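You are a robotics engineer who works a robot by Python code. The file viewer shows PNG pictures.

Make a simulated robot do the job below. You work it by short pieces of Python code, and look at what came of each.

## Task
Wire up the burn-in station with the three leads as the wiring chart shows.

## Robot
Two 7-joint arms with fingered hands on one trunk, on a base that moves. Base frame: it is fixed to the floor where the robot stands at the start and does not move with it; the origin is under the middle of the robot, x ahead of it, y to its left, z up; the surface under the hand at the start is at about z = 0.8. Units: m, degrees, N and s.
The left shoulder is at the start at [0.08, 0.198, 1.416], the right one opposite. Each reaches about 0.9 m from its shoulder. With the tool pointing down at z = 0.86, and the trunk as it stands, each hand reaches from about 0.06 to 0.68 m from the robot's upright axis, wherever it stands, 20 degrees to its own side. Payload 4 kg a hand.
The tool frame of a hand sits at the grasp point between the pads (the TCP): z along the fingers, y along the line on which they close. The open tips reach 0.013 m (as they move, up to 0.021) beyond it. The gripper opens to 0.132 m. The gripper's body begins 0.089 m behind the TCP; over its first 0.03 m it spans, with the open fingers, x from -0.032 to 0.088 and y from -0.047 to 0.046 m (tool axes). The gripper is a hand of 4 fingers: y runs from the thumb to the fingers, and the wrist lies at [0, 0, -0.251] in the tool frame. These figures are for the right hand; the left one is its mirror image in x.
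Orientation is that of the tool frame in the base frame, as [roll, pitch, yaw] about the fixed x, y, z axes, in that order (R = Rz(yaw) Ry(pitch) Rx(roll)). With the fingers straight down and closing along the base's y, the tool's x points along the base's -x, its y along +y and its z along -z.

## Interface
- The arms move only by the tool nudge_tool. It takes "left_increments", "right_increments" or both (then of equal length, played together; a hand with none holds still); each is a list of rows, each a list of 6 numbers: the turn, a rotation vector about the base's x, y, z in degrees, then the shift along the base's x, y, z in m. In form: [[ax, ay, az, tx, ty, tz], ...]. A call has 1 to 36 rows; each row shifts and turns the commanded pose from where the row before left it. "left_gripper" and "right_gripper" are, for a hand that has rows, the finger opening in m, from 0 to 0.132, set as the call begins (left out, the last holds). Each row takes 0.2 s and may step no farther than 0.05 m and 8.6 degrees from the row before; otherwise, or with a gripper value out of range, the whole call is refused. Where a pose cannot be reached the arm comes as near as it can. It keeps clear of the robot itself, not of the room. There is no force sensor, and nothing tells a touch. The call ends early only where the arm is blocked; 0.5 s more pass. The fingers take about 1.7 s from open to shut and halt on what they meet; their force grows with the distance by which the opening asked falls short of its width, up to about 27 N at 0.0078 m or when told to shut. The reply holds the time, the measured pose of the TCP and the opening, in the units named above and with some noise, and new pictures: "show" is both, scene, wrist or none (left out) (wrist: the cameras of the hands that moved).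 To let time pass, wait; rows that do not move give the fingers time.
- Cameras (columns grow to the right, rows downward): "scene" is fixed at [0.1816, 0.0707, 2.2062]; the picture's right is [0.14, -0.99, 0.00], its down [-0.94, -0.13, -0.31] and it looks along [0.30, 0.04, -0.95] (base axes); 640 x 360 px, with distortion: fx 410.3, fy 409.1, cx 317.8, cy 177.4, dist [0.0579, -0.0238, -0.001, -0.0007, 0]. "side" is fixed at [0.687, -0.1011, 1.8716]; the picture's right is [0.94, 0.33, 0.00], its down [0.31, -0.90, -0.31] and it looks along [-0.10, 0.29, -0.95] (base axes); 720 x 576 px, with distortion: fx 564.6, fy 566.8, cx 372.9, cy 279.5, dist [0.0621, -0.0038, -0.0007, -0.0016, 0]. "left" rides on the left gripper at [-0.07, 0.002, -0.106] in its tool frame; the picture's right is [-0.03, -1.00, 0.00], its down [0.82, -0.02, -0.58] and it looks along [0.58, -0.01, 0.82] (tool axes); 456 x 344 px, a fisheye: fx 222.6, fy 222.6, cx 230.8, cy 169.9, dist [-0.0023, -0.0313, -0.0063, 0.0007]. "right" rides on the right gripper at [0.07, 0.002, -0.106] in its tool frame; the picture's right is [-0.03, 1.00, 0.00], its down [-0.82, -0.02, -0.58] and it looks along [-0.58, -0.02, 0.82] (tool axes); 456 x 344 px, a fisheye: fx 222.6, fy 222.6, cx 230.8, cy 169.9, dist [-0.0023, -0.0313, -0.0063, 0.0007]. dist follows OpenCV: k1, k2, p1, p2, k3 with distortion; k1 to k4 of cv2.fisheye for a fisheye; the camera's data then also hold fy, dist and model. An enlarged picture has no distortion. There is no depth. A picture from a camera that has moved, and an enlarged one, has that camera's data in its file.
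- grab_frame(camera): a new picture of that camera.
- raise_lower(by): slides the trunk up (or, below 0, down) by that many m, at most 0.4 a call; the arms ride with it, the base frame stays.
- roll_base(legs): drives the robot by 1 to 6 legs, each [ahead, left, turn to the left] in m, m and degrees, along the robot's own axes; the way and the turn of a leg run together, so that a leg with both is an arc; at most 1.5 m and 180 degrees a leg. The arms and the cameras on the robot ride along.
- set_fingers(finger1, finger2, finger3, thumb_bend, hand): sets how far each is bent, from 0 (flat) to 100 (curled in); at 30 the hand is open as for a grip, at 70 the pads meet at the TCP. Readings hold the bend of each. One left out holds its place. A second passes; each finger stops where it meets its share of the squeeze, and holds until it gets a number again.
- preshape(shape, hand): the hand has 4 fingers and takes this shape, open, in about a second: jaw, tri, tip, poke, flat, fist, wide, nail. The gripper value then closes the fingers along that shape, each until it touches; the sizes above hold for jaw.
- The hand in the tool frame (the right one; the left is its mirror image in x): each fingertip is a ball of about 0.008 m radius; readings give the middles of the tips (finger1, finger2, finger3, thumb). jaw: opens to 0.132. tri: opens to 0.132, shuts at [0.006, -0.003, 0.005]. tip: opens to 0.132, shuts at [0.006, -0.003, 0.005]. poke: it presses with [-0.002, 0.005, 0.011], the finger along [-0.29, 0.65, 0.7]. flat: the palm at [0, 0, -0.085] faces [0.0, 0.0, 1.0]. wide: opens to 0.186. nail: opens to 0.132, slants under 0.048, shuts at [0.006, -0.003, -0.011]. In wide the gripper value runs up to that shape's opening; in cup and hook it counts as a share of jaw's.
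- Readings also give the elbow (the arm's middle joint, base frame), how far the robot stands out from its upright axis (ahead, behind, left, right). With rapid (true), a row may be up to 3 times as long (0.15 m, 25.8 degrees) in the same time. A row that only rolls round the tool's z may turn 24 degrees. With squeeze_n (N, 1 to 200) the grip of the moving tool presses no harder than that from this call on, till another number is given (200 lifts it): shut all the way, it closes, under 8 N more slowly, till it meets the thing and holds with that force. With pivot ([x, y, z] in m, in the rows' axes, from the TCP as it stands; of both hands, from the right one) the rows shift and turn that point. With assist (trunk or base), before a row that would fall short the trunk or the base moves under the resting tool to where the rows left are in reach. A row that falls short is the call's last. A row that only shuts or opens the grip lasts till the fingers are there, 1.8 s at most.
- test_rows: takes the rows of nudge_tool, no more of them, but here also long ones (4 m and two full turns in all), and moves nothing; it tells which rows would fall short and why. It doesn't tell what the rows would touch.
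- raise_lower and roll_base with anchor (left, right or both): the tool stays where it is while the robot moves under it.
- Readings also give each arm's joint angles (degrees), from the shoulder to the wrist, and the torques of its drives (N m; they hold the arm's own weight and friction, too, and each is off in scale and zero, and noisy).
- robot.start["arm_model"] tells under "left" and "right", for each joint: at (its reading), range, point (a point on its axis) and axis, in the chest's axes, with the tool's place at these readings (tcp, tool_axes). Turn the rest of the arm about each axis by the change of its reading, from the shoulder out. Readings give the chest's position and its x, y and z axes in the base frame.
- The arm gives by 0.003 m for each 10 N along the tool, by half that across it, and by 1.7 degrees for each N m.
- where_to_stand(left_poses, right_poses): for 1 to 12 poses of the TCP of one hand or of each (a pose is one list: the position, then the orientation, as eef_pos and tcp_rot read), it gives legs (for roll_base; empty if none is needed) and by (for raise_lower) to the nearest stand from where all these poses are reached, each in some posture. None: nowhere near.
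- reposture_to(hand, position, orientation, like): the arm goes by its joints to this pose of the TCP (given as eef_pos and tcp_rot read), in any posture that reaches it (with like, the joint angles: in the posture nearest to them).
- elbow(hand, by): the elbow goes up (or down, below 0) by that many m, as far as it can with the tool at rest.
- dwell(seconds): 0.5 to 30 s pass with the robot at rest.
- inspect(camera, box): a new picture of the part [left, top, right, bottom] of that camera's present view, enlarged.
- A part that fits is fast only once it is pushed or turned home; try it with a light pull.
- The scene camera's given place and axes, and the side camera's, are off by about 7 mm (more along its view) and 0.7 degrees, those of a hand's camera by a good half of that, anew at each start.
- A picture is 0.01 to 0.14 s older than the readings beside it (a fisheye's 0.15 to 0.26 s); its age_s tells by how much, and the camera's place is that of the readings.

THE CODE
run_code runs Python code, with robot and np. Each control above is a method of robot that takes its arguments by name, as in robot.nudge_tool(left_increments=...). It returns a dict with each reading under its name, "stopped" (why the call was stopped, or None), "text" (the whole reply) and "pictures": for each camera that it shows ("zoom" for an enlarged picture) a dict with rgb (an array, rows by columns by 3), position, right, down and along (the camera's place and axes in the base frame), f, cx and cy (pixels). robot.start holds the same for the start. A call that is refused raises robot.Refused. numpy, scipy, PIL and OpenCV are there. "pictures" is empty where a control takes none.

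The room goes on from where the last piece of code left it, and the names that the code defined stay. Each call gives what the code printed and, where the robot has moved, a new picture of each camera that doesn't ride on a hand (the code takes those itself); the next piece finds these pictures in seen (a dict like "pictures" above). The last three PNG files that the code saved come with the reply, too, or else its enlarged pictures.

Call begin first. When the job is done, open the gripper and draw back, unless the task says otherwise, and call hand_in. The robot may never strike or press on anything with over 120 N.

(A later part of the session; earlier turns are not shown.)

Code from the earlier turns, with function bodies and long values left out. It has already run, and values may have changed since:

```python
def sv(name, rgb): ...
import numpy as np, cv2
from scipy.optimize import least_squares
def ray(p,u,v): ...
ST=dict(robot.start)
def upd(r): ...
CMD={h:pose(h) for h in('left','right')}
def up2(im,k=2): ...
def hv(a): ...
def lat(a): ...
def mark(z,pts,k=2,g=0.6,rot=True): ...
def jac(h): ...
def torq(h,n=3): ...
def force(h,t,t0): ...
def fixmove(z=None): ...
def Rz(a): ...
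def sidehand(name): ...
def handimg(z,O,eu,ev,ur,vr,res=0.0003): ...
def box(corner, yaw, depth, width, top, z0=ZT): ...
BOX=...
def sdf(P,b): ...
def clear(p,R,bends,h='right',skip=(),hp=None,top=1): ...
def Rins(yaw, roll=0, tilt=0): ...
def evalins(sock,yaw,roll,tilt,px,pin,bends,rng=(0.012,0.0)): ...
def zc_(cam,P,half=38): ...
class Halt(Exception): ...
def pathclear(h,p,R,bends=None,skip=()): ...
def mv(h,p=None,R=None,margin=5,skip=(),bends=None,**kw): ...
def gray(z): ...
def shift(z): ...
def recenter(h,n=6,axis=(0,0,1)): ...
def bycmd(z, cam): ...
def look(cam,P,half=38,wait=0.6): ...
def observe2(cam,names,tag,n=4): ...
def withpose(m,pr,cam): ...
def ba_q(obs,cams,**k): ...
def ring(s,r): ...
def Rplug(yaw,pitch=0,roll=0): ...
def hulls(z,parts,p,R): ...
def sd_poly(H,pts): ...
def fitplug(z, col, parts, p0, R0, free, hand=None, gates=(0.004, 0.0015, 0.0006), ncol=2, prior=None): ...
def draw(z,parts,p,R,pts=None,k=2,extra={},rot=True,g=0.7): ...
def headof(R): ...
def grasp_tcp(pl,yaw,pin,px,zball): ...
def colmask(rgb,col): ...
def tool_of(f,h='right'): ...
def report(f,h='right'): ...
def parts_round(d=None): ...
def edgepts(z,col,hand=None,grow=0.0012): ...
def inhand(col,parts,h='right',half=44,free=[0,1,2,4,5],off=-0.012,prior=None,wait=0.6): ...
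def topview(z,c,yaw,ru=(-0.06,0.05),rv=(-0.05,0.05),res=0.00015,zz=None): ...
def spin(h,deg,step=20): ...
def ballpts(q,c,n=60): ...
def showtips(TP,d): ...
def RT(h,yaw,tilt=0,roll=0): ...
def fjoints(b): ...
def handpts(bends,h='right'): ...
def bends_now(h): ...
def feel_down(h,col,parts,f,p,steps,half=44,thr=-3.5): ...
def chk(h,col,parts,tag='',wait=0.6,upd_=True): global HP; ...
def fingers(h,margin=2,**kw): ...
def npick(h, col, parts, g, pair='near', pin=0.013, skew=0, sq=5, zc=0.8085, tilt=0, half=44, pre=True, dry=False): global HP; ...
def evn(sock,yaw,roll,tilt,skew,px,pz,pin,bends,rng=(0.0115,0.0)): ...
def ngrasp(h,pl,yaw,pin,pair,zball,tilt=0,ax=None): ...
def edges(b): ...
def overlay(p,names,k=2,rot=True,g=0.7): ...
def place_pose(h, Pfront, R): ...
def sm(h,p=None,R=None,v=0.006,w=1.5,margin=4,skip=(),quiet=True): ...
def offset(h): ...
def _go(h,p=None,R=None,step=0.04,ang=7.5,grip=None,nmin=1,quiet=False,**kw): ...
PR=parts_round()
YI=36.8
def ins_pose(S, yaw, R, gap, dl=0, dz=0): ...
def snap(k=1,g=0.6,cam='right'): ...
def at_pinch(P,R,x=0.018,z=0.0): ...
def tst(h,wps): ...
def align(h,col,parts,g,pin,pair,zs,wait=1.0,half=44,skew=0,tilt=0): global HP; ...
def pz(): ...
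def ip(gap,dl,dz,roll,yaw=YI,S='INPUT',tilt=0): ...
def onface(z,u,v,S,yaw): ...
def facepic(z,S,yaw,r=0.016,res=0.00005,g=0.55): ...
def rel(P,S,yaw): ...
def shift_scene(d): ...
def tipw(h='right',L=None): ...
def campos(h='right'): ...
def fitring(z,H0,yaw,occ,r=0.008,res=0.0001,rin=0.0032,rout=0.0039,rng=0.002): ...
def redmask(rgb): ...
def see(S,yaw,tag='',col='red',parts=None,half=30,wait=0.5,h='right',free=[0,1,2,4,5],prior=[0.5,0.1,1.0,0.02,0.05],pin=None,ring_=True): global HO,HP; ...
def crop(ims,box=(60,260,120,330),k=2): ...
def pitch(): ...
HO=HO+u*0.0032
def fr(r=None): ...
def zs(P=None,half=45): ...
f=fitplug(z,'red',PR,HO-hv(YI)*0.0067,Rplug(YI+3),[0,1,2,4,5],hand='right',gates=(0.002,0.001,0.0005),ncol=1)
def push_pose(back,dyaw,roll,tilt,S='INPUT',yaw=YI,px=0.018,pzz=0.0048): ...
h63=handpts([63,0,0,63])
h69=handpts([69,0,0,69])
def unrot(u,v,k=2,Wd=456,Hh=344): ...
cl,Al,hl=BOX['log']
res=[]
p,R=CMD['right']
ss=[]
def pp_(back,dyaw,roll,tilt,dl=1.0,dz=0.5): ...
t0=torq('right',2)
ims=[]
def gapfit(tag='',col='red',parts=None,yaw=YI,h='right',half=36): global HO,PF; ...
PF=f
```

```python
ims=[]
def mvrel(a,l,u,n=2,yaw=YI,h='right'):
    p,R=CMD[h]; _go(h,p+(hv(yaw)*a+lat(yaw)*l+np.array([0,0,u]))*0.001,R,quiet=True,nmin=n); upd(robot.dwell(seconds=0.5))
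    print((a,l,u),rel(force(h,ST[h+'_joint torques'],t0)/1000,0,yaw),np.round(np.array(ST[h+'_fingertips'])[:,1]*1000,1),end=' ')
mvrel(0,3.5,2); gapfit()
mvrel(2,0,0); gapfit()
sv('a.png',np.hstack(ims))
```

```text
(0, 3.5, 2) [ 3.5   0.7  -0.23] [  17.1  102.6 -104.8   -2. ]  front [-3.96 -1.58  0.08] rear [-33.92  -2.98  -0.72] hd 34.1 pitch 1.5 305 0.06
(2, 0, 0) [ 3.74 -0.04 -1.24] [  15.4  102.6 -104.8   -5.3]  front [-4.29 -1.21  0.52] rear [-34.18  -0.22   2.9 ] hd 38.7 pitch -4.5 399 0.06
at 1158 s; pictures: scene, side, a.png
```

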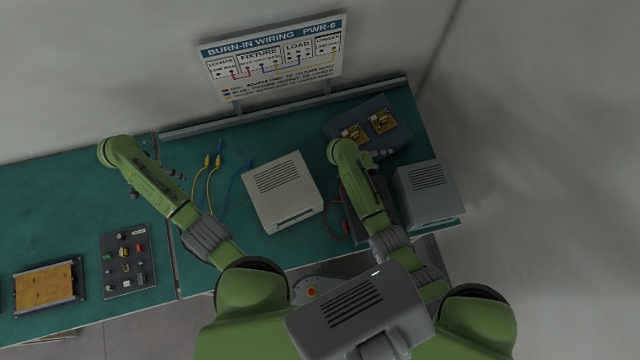

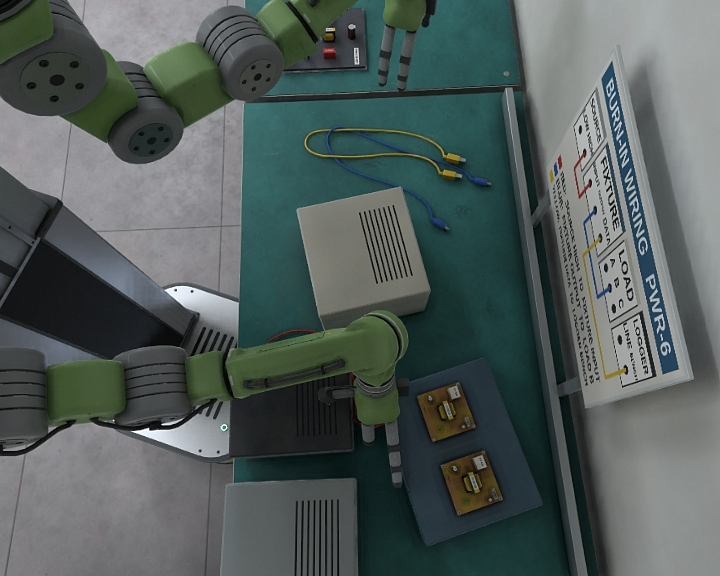

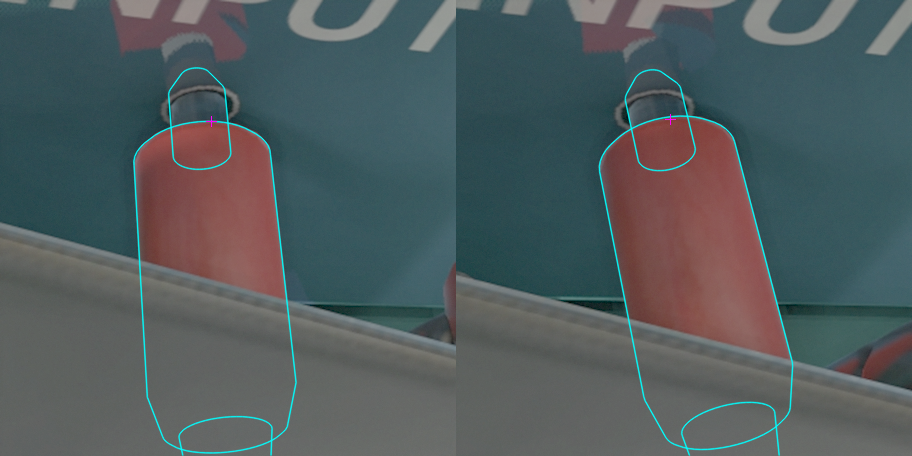

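```python
ims=[]
mvrel(-1.5,-2,-1.5); gapfit()
upd(robot.nudge_tool(right_increments=[[0]*6],squeeze_n=200)); upd(robot.dwell(seconds=0.5)); print(fr(),np.round(np.array(ST['right_fingertips'])[:,1]*1000,1),ST['right_bend'],end=' '); gapfit()
sv('a.png',np.hstack(ims))
```

```text
(-1.5, -2, -1.5) [ 2.96  0.4  -0.74] [  13.7  102.6 -104.8   -7.6]  front [-3.76 -2.15  0.93] rear [-33.63  -4.84   1.56] hd 31.7 pitch -1.2 291 0.06
[ 1.57  0.53 -0.63] [  12.6  102.6 -103.2   -8.4] [67.0, 1.0, 0.0, 70.0]  front [-3.99 -1.23  0.88] rear [-33.89  -1.43   3.28] hd 36.4 pitch -4.6 318 0.06
at 1161 s; pictures: scene, side, a.png
```

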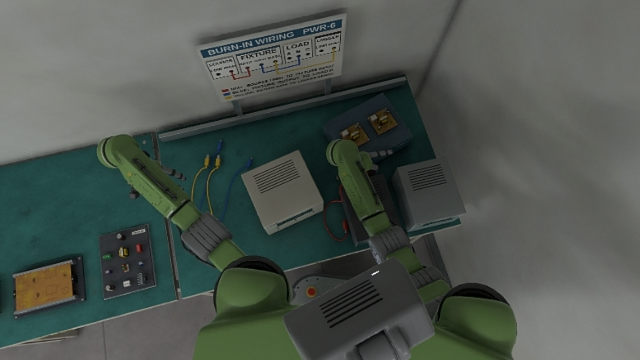

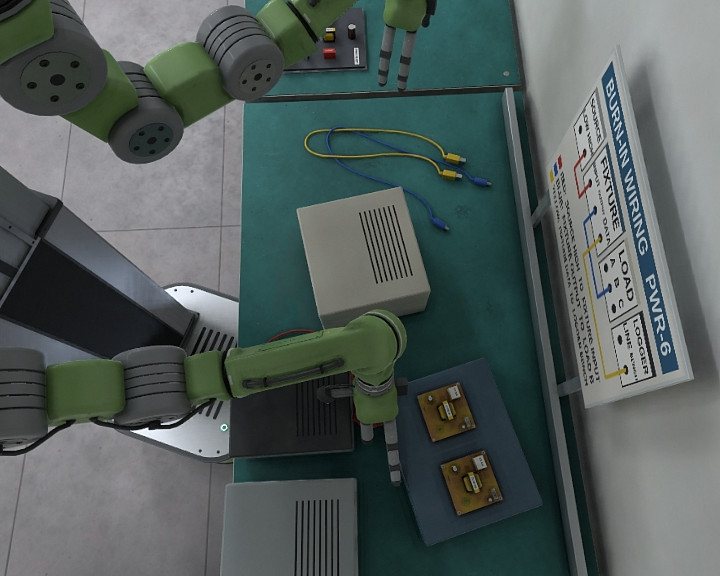

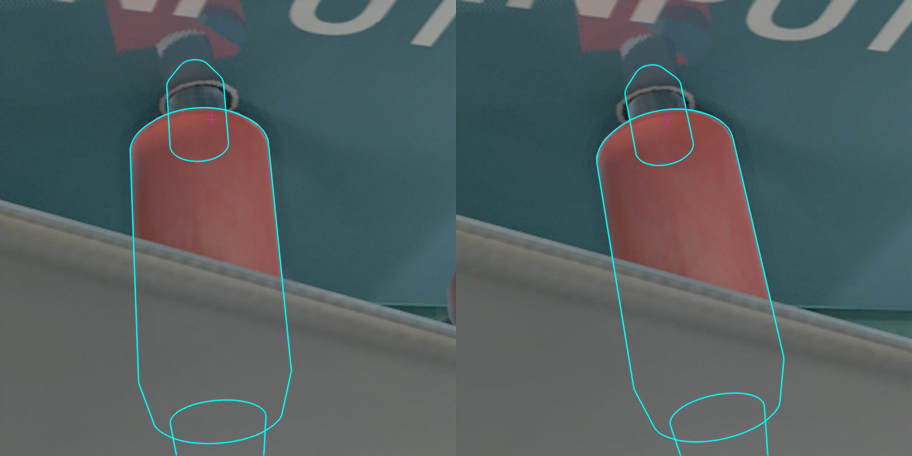

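```python
ims=[]
mvrel(1.5,0,-1.5); gapfit()
for i in range(3):
    mvrel(2,0,0); gapfit()
    if abs(headof(PF['R'])[0]-YI)>6 or abs(headof(PF['R'])[1])>6 or fr()[0]>15: break
sv('a.png',np.hstack(ims))
```

```text
(1.5, 0, -1.5) [ 4.98 -1.05 -1.17] [  10.2  102.6 -103.2   -3.2]  front [-3.23 -3.54  1.78] rear [-32.47  -8.3    6.54] hd 27.6 pitch -9.1 306 0.06
(2, 0, 0) [1.14 0.27 0.06] [   7.8  102.6 -103.2   -7.8]  front [-5.98 -1.94  2.13] rear [-33.61  -7.42  12.45] hd 25.6 pitch -20.1 360 0.34
at 1165 s; pictures: scene, side, a.png
```

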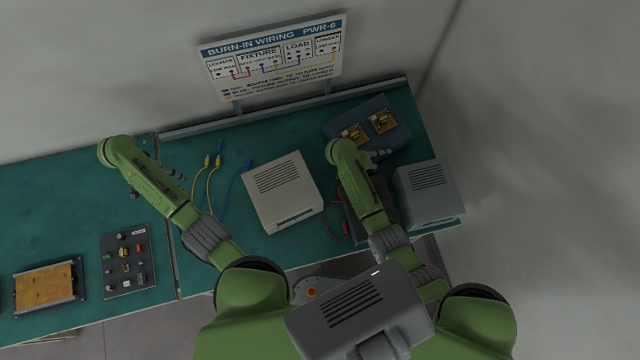

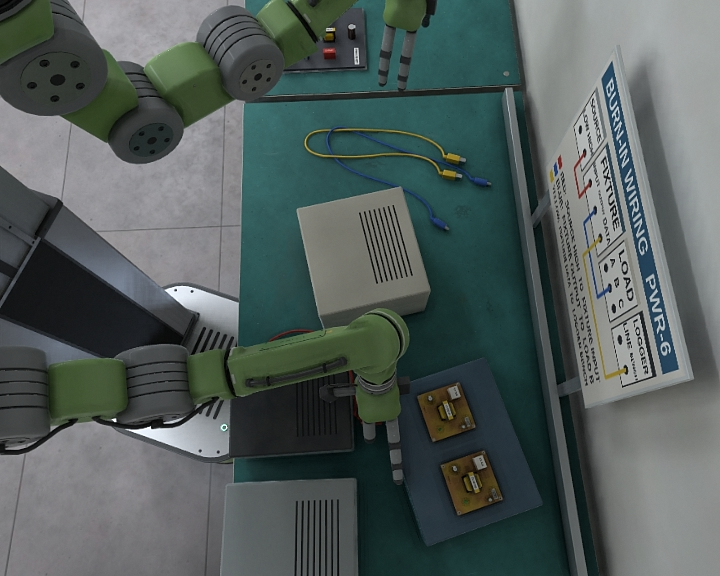

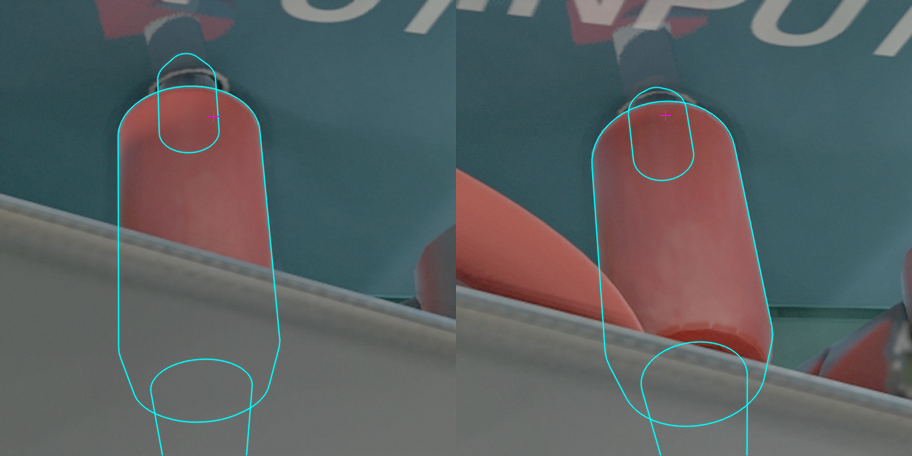

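```python
ims=[]
upd(robot.set_fingers(hand='right',finger1=67,thumb_bend=67)); upd(robot.dwell(seconds=0.5)); print(fr(),np.round(np.array(ST['right_fingertips'])[:,1]*1000,1),end=' '); gapfit()
upd(robot.set_fingers(hand='right',finger1=62.5,thumb_bend=62.5)); upd(robot.dwell(seconds=0.5)); print(fr(),np.round(np.array(ST['right_fingertips'])[:,1]*1000,1),end=' '); gapfit()
sv('a.png',np.hstack(ims)); sv('b.png',snap(2))
```

```text
[ 1.54 -0.09 -0.6 ] [  12.9  102.6 -103.2  -11.7]  front [-6.37 -2.8   1.71] rear [-34.28 -10.19   9.85] hd 22.0 pitch -15.7 401 0.05
[ 0.75  0.03 -0.01] [  20.8  102.6 -103.2  -19.3]  front [-6.7  -3.47  0.28] rear [-34.75 -13.33   4.32] hd 17.4 pitch -7.7 364 0.05
at 1167 s; pictures: scene, side, a.png, b.png
```

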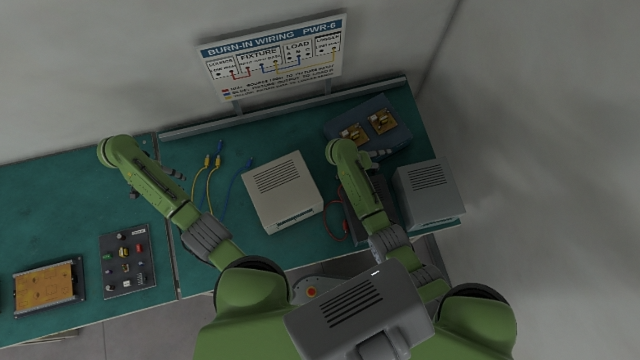

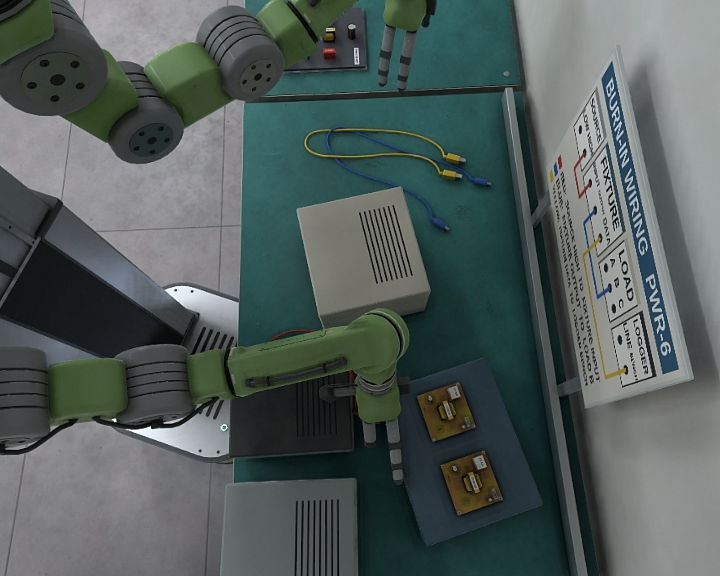

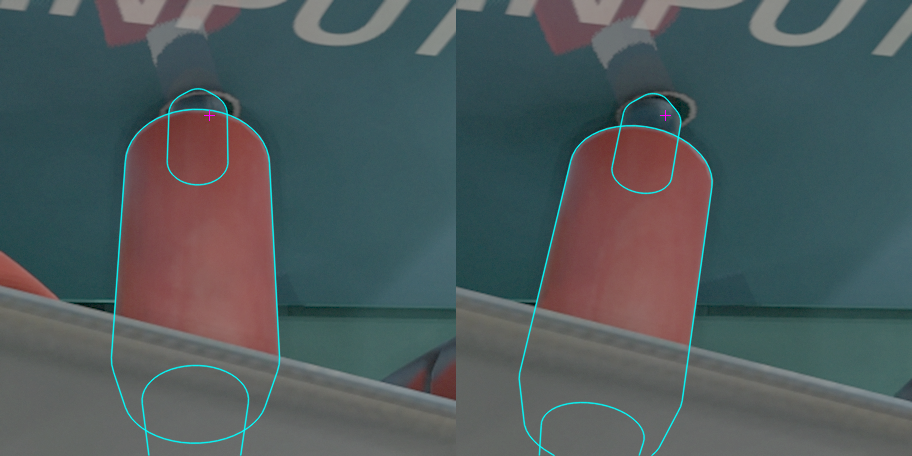

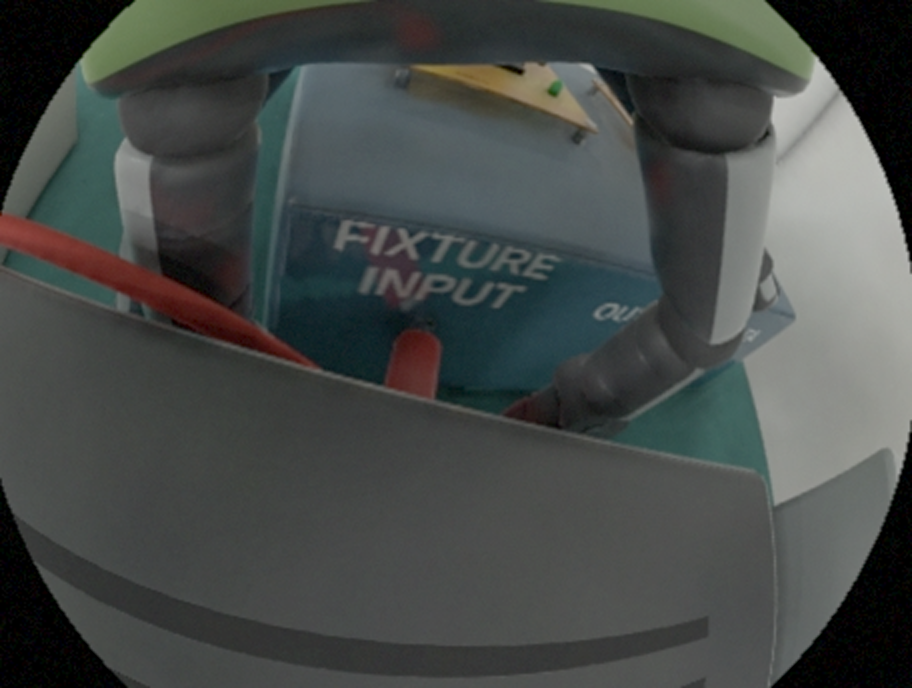

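```python
ims=[]
mvrel(1.2,4,-0.5,4); gapfit()
mvrel(0.8,4,-1,4); gapfit()
mvrel(0.3,3.5,-1.5,4); gapfit()
sv('a.png',np.hstack(ims)); sv('b.png',snap(2)); print(clear(*CMD['right'],bends_now('right'),top=2))
```

```text
(1.2, 4, -0.5) [ 1.21  0.08 -0.44] [  20.8  102.6 -103.2  -19.3]  front [-6.54 -2.77 -0.14] rear [-34.74 -11.75   4.73] hd 19.1 pitch -9.4 410 0.03
(0.8, 4, -1) [ 0.68 -0.03  0.01] [  20.8  102.6 -103.2  -19.3]  front [-6.9  -2.45  0.32] rear [-34.92 -11.78   5.57] hd 18.4 pitch -10.1 419 0.04
(0.3, 3.5, -1.5) [1.   0.23 0.18] [  20.8  102.6 -103.2  -19.3]  front [-6.95 -3.6   0.49] rear [-34.93 -13.04   5.79] hd 18.2 pitch -10.2 384 0.02
[(0.4, 'fix', 'f2.0'), (4.3, 'table', 'f2.2')]
at 1172 s; pictures: scene, side, a.png, b.png
```

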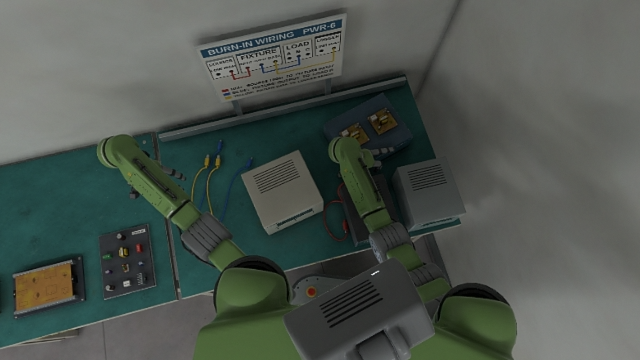

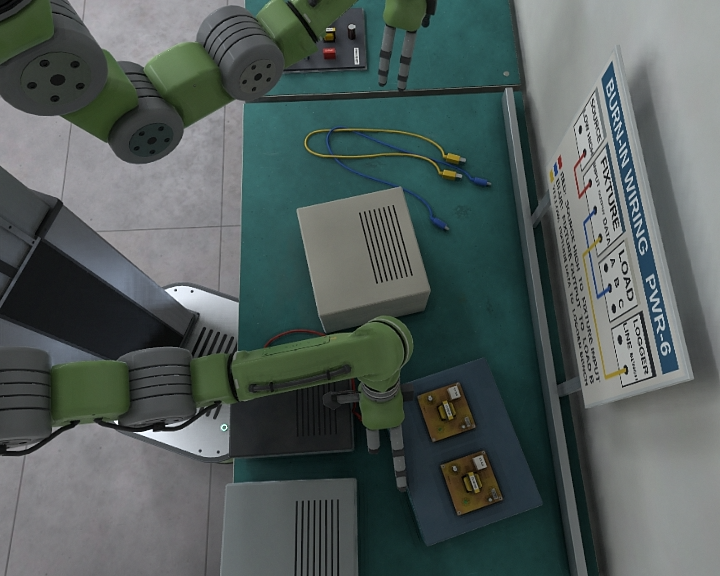

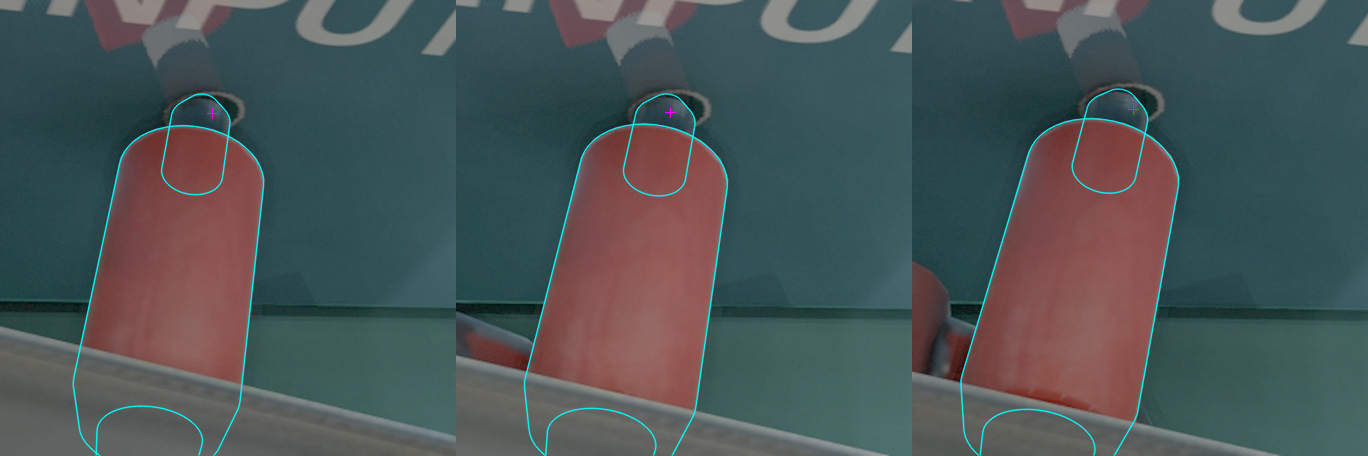

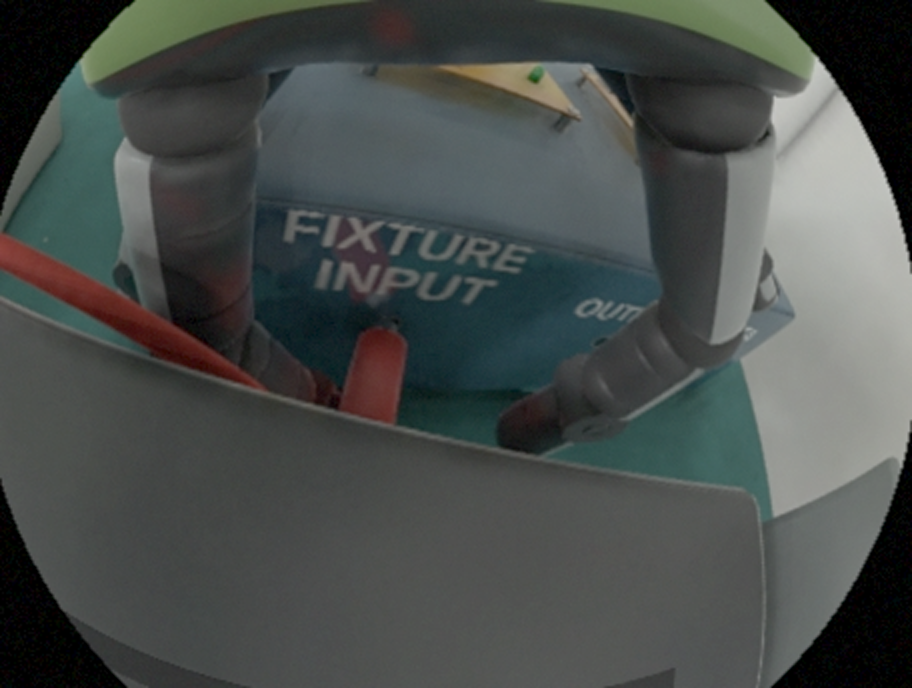

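```python
ims=[]
b_=bends_now('right')
for a in [(29,-9,-23.5,-3,2,-3.2),(26,-8,-23.5,-2,-8.5,-2.5),(24.5,-7,-23.5,-1,-9,3.8)]:
    sm('right',*pp_(*a),v=0.002,w=1,margin=0); upd(robot.dwell(seconds=0.5)); print(a,fr(),clear(*CMD['right'],b_),end=' '); gapfit()
report(PF); print(np.array(ST['right_fingertips'])[[0,3]])
sv('a.png',np.hstack(ims)); sv('b.png',snap(2))
```

```text
(29, -9, -23.5, -3, 2, -3.2) [ 1.23  0.09 -0.21] (2.3, 'fix', 'f3.2')  front [-6.98 -6.09  0.77] rear [-33.45 -19.9    3.69] hd 9.2 pitch -5.6 397 0.03
(26, -8, -23.5, -2, -8.5, -2.5) [ 2.16  0.18 -1.13] (1.7, 'fix', 'f3.2')  front [-7.19 -6.26  0.09] rear [-32.62 -22.06   2.05] hd 5.0 pitch -3.7 357 0.05
(24.5, -7, -23.5, -1, -9, 3.8) [ 0.94  0.24 -0.35] (8.3, 'fix', 'f3.2')  front [-7.93 -5.69  1.02] rear [-33.79 -20.78   2.84] hd 6.5 pitch -3.5 363 0.04
  in tool: front mm [ 1.1  -0.05  7.56] axis [-0.921 -0.337  0.197] pitch(up+) -11.4 n 363 rms 0.04
[[ 0.0183  0.0208  0.0048]
 [ 0.0182 -0.0193  0.0042]]
at 1181 s; pictures: scene, side, a.png, b.png
```

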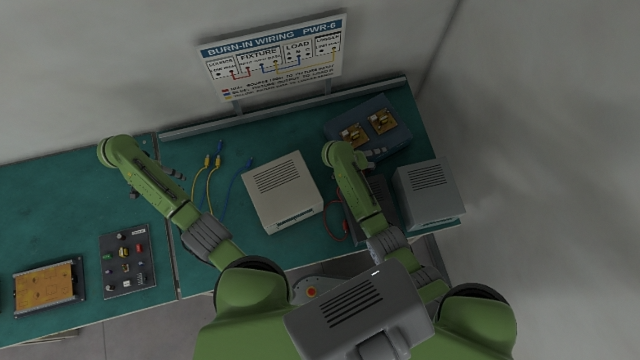

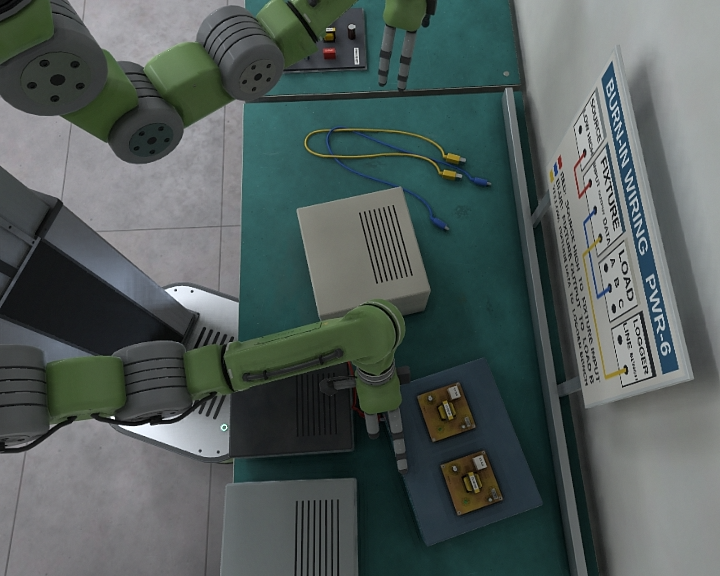

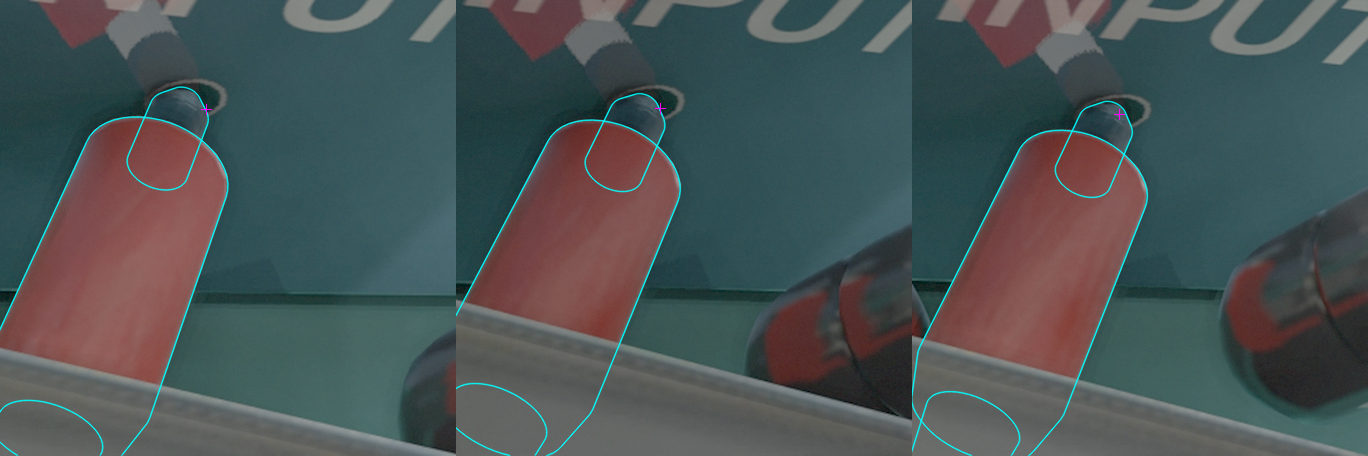

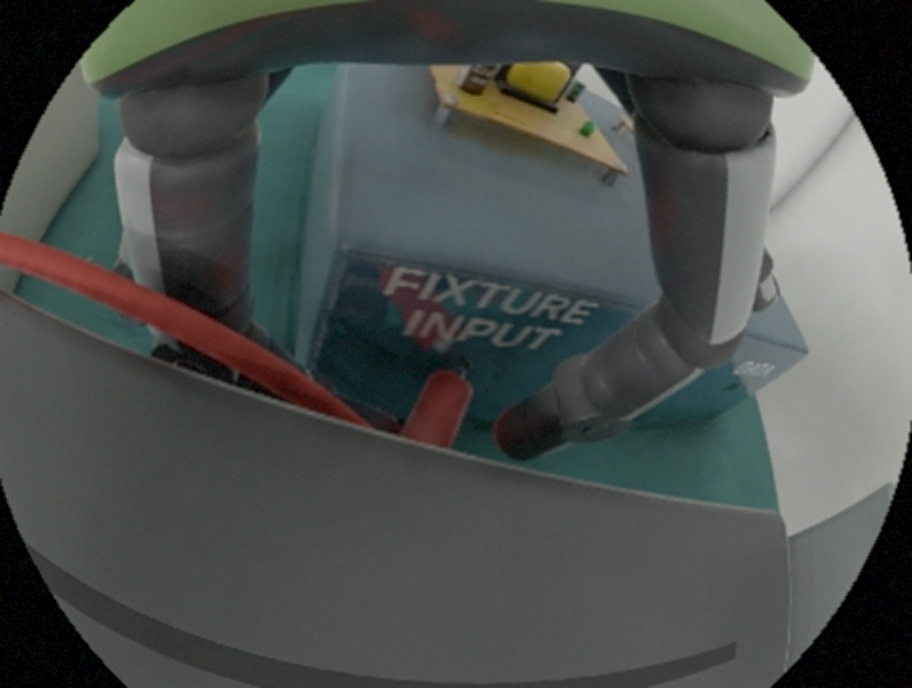

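```python
ims=[]
p,R=CMD['right']; _go('right',p-R[:,2]*0.0012+R[:,1]*0.001,R,quiet=True,nmin=2,squeeze_n=5); upd(robot.dwell(seconds=0.5)); gapfit(); report(PF)
upd(robot.set_fingers(hand='right',finger1=70,thumb_bend=70)); upd(robot.dwell(seconds=0.7)); print(fr(),np.round(np.array(ST['right_fingertips'])[[0,3],1:]*1000,1).ravel(),end=' '); gapfit(); report(PF); HP=tool_of(PF); print(pz())
sv('a.png',np.hstack(ims)); sv('b.png',snap(2))
```

```text
front [-7.3  -5.96  0.61] rear [-33.17 -21.04   2.24] hd 6.6 pitch -3.1 361 0.04
  in tool: front mm [ 0.5  -0.58  8.99] axis [-0.921 -0.34   0.191] pitch(up+) -11.0 n 361 rms 0.04
[ 0.76 -1.48 -0.8 ] [20.6  8.6 -4.3  3.9]  front [-7.33 -6.32 -0.05] rear [-33.17 -21.52   0.89] hd 6.3 pitch -1.8 263 0.12
  in tool: front mm [0.56 0.01 9.46] axis [-0.92  -0.353  0.172] pitch(up+) -9.9 n 263 rms 0.12
(np.float64(6.21), np.float64(19.0))
at 1184 s; pictures: scene, side, a.png, b.png
```

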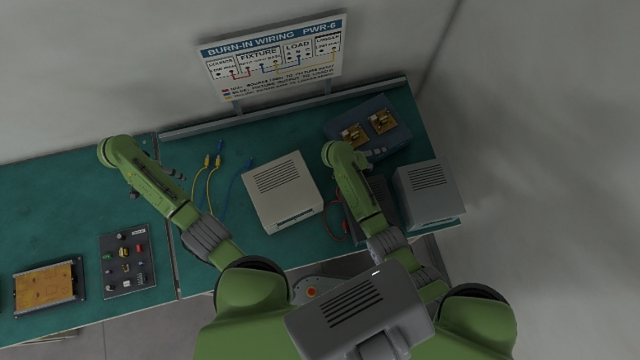

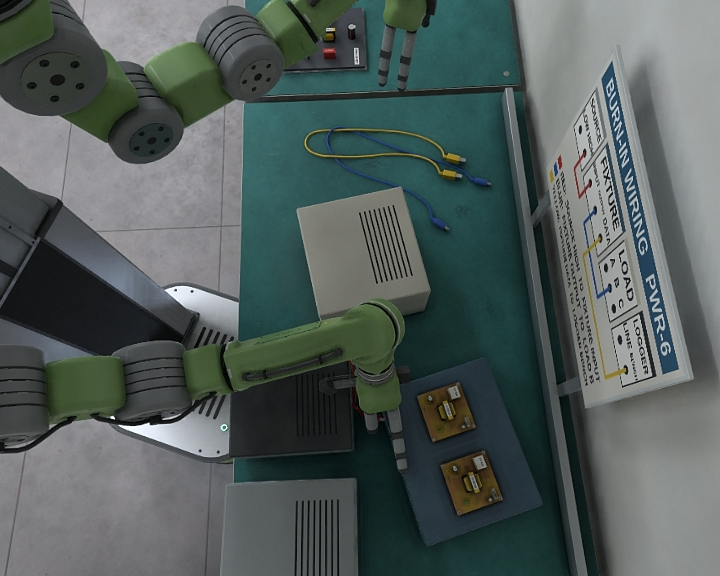

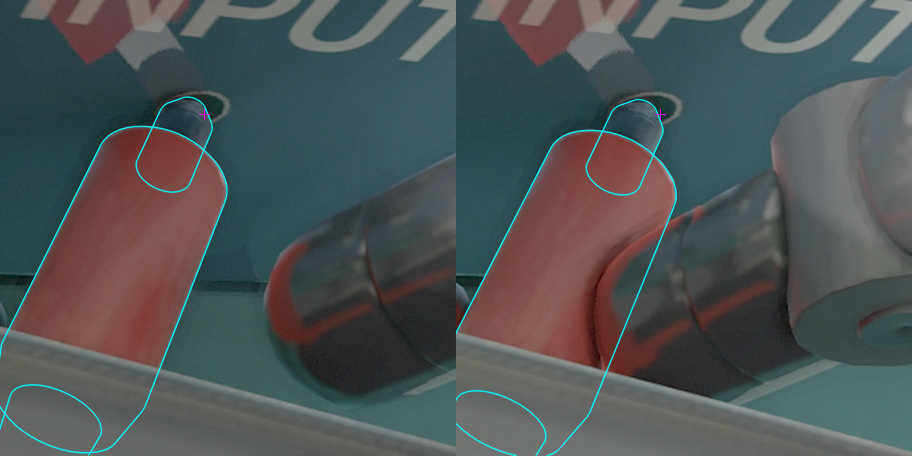

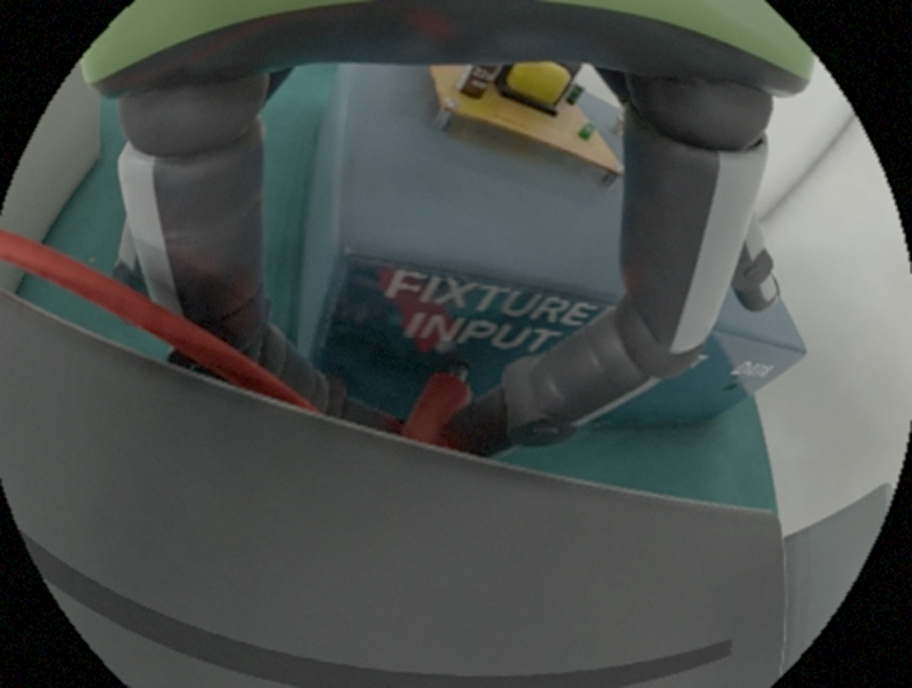

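```python
ims=[]
for a in [(1.0,3.5,0),(0,3.5,0),(-0.3,3.5,0)]:
    mvrel(*a,4); gapfit(); HP=tool_of(PF); print('   pz',*pz(),clear(*CMD['right'],bends_now('right')))
sv('a.png',np.hstack(ims)); sv('b.png',snap(2))
```

```text
(1.0, 3.5, 0) [ 3.45  0.7  -0.87] [  20.6  102.6 -103.2   -5.5]  front [-5.05 -4.7  -0.7 ] rear [-32.22 -17.43  -0.62] hd 11.7 pitch -0.1 288 0.10
   pz 7.1 19.4 (8.4, 'fix', 'f1.1')
(0, 3.5, 0) [ 3.89  0.61 -0.74] [  20.6  102.6 -103.2   -5.1]  front [-6.7  -3.98 -1.98] rear [-30.41 -15.3   12.51] hd 11.3 pitch -28.9 329 0.25
   pz -1.18 19.6 (7.9, 'fix', 'f1.1')
(-0.3, 3.5, 0) [ 2.94  0.64 -0.8 ] [  20.6  102.6 -103.2   -3.9]  front [-7.61 -2.47 -1.91] rear [-33.1  -12.3   10.48] hd 15.7 pitch -24.4 316 0.25
   pz 0.68 17.5 (7.7, 'fix', 'f1.1')
at 1189 s; pictures: scene, side, a.png, b.png
```

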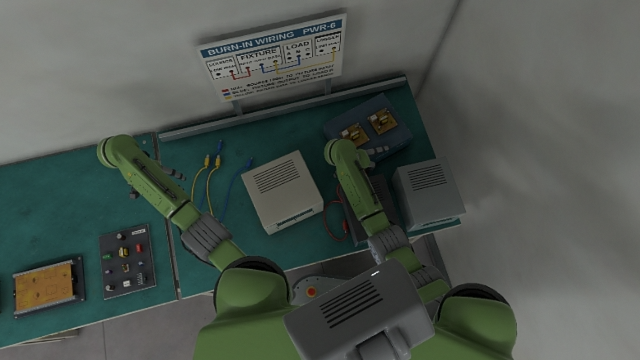

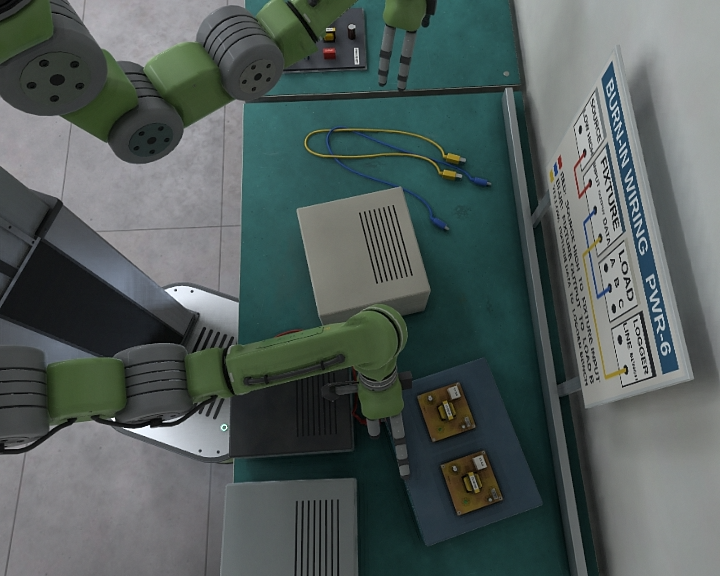

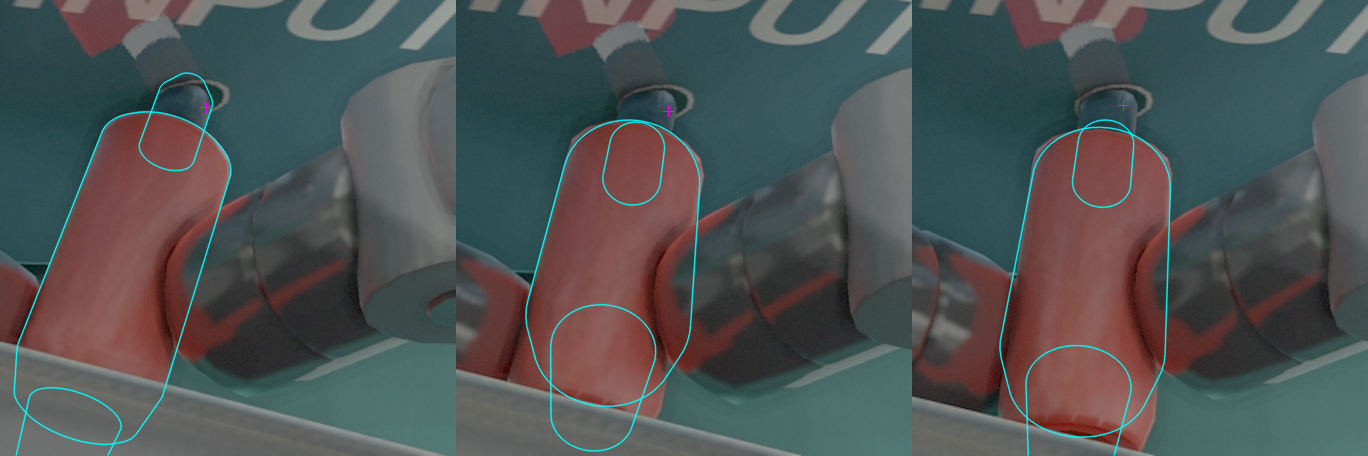

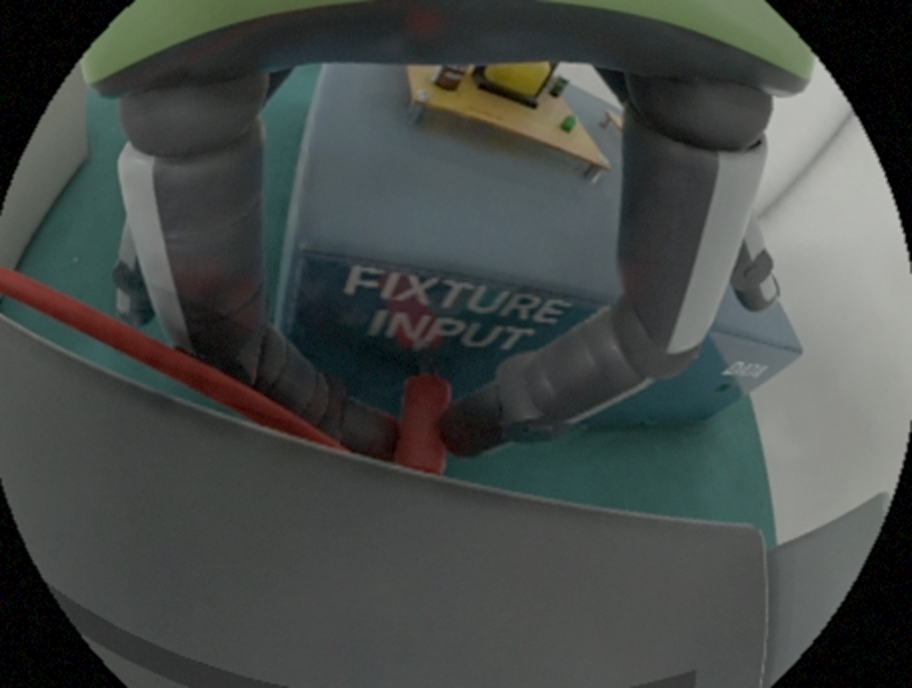

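```python
def occluded_by(z,pts,names,grow=0.003):
    out=np.zeros(len(pts),bool); D=np.array([ray(z,u,v) for u,v in pts]); O=z['position']
    for nme in names:
        c,A,hs=BOX[nme]; o=A@(O-c); d=D@A.T; hs=hs+grow
        t1=(-hs-o)/d; t2=(hs-o)/d; tn=np.minimum(t1,t2).max(1); tf=np.maximum(t1,t2).min(1); out|=(tn<tf)&(tn>0)&(tn<0.10)
    return out
SK=dict(yaw=YI,x=np.array([-12.,0.,7.]),col='red',parts=PR,occ=['log'],h='right')
def insock(tag='',half=36,wait=0,show=True):
    global HO,PF,HP
    h,yaw,parts=SK['h'],SK['yaw'],SK['parts']
    z=look(h,HO-hv(yaw)*0.012,half,wait); pts=edgepts(z,SK['col'],h)
    if SK['occ']: pts=pts[~occluded_by(z,pts,SK['occ'],0.001)]
    s=z['f']/((HO-z['position'])@z['along'])
    def pr(x,H):
        R=Rplug(yaw+x[0],x[1],SK.get('roll',0)); return H+lat(yaw)*x[3]*0.001+[0,0,x[4]*0.001]-R[:,0]*x[2]*0.001,R
    def solve(x,H,gates):
        res=lambda x,P: np.min([sd_poly(Q,P) for Q in hulls(z,parts[:1],*pr(x,H))],0)/s*1000
        for g in gates:
            P=pts[np.abs(res(x,pts))<g]
            x=least_squares(lambda x:np.r_[res(x,P),x[3:]*SK.get('pw',2.0),(x[:2]-x0[:2])*0.02],x,loss='cauchy',f_scale=g/4,jac='3-point').x
        r=res(x,pts); return x,int((np.abs(r)<0.25).sum())
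    x0=np.r_[SK['x'],0,0]; x,n=solve(x0,HO,(3,1.2,0.5))
    H,sc,_=fitring(z,HO,yaw,hulls(z,parts,*pr(x,HO)),rng=0.003)
    if sc>0.55: Hn=H
    else: Hn=HO
    x[3:]=0; x,n=solve(x,Hn,(2,1,0.5)); SK['x']=x[:3].copy(); p,R=pr(x,Hn); PF=dict(p=p,R=R,n=n,rms=0); HP=tool_of(PF,h)
    print(tag,'| dyaw %.1f pitch %.1f GAP %.2f off(%.1f %.1f)'%tuple(x),'n',n,'ring',rel(Hn,HO,yaw)[1:],sc,'pz',*pz())
    ims.append(draw(z,parts,p,R,None,k=1,extra={'h':Hn},g=0.5)); return z
ims=[]; z=insock(); sv('a.png',up2(np.hstack(ims),2))
```

```text
 | dyaw -12.5 pitch -0.6 GAP 6.83 off(-0.5 0.0) n 269 ring [-1.02 -0.06] 0.62 pz 6.04 16.5
at 1189 s; pictures: a.png
```

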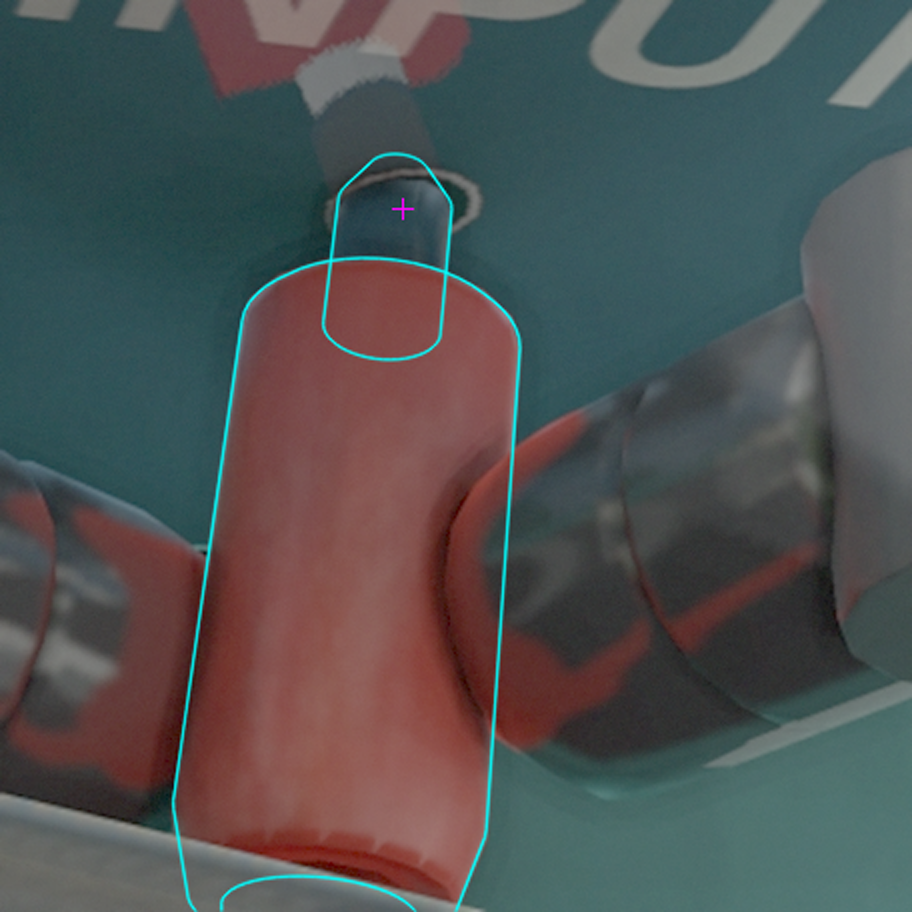

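```python
ims=[]
mvrel(0,3,0,4); insock()
mvrel(0.3,2.5,0,4); insock()
sv('a.png',np.hstack(ims))
```

```text
(0, 3, 0) [ 2.77  0.78 -0.71] [  20.6  102.6 -103.2   -3.9]  | dyaw -4.4 pitch 1.7 GAP 6.76 off(-1.8 0.6) n 291 ring [0. 0.] 0.55 pz 6.3 16.1
(0.3, 2.5, 0) [0.79 0.87 0.14] [  20.6  102.6 -103.2   -3.9]  | dyaw -0.5 pitch 1.8 GAP 6.10 off(-1.1 1.1) n 335 ring [0. 0.] 0.44 pz 5.74 16.4
at 1192 s; pictures: scene, side, a.png
```

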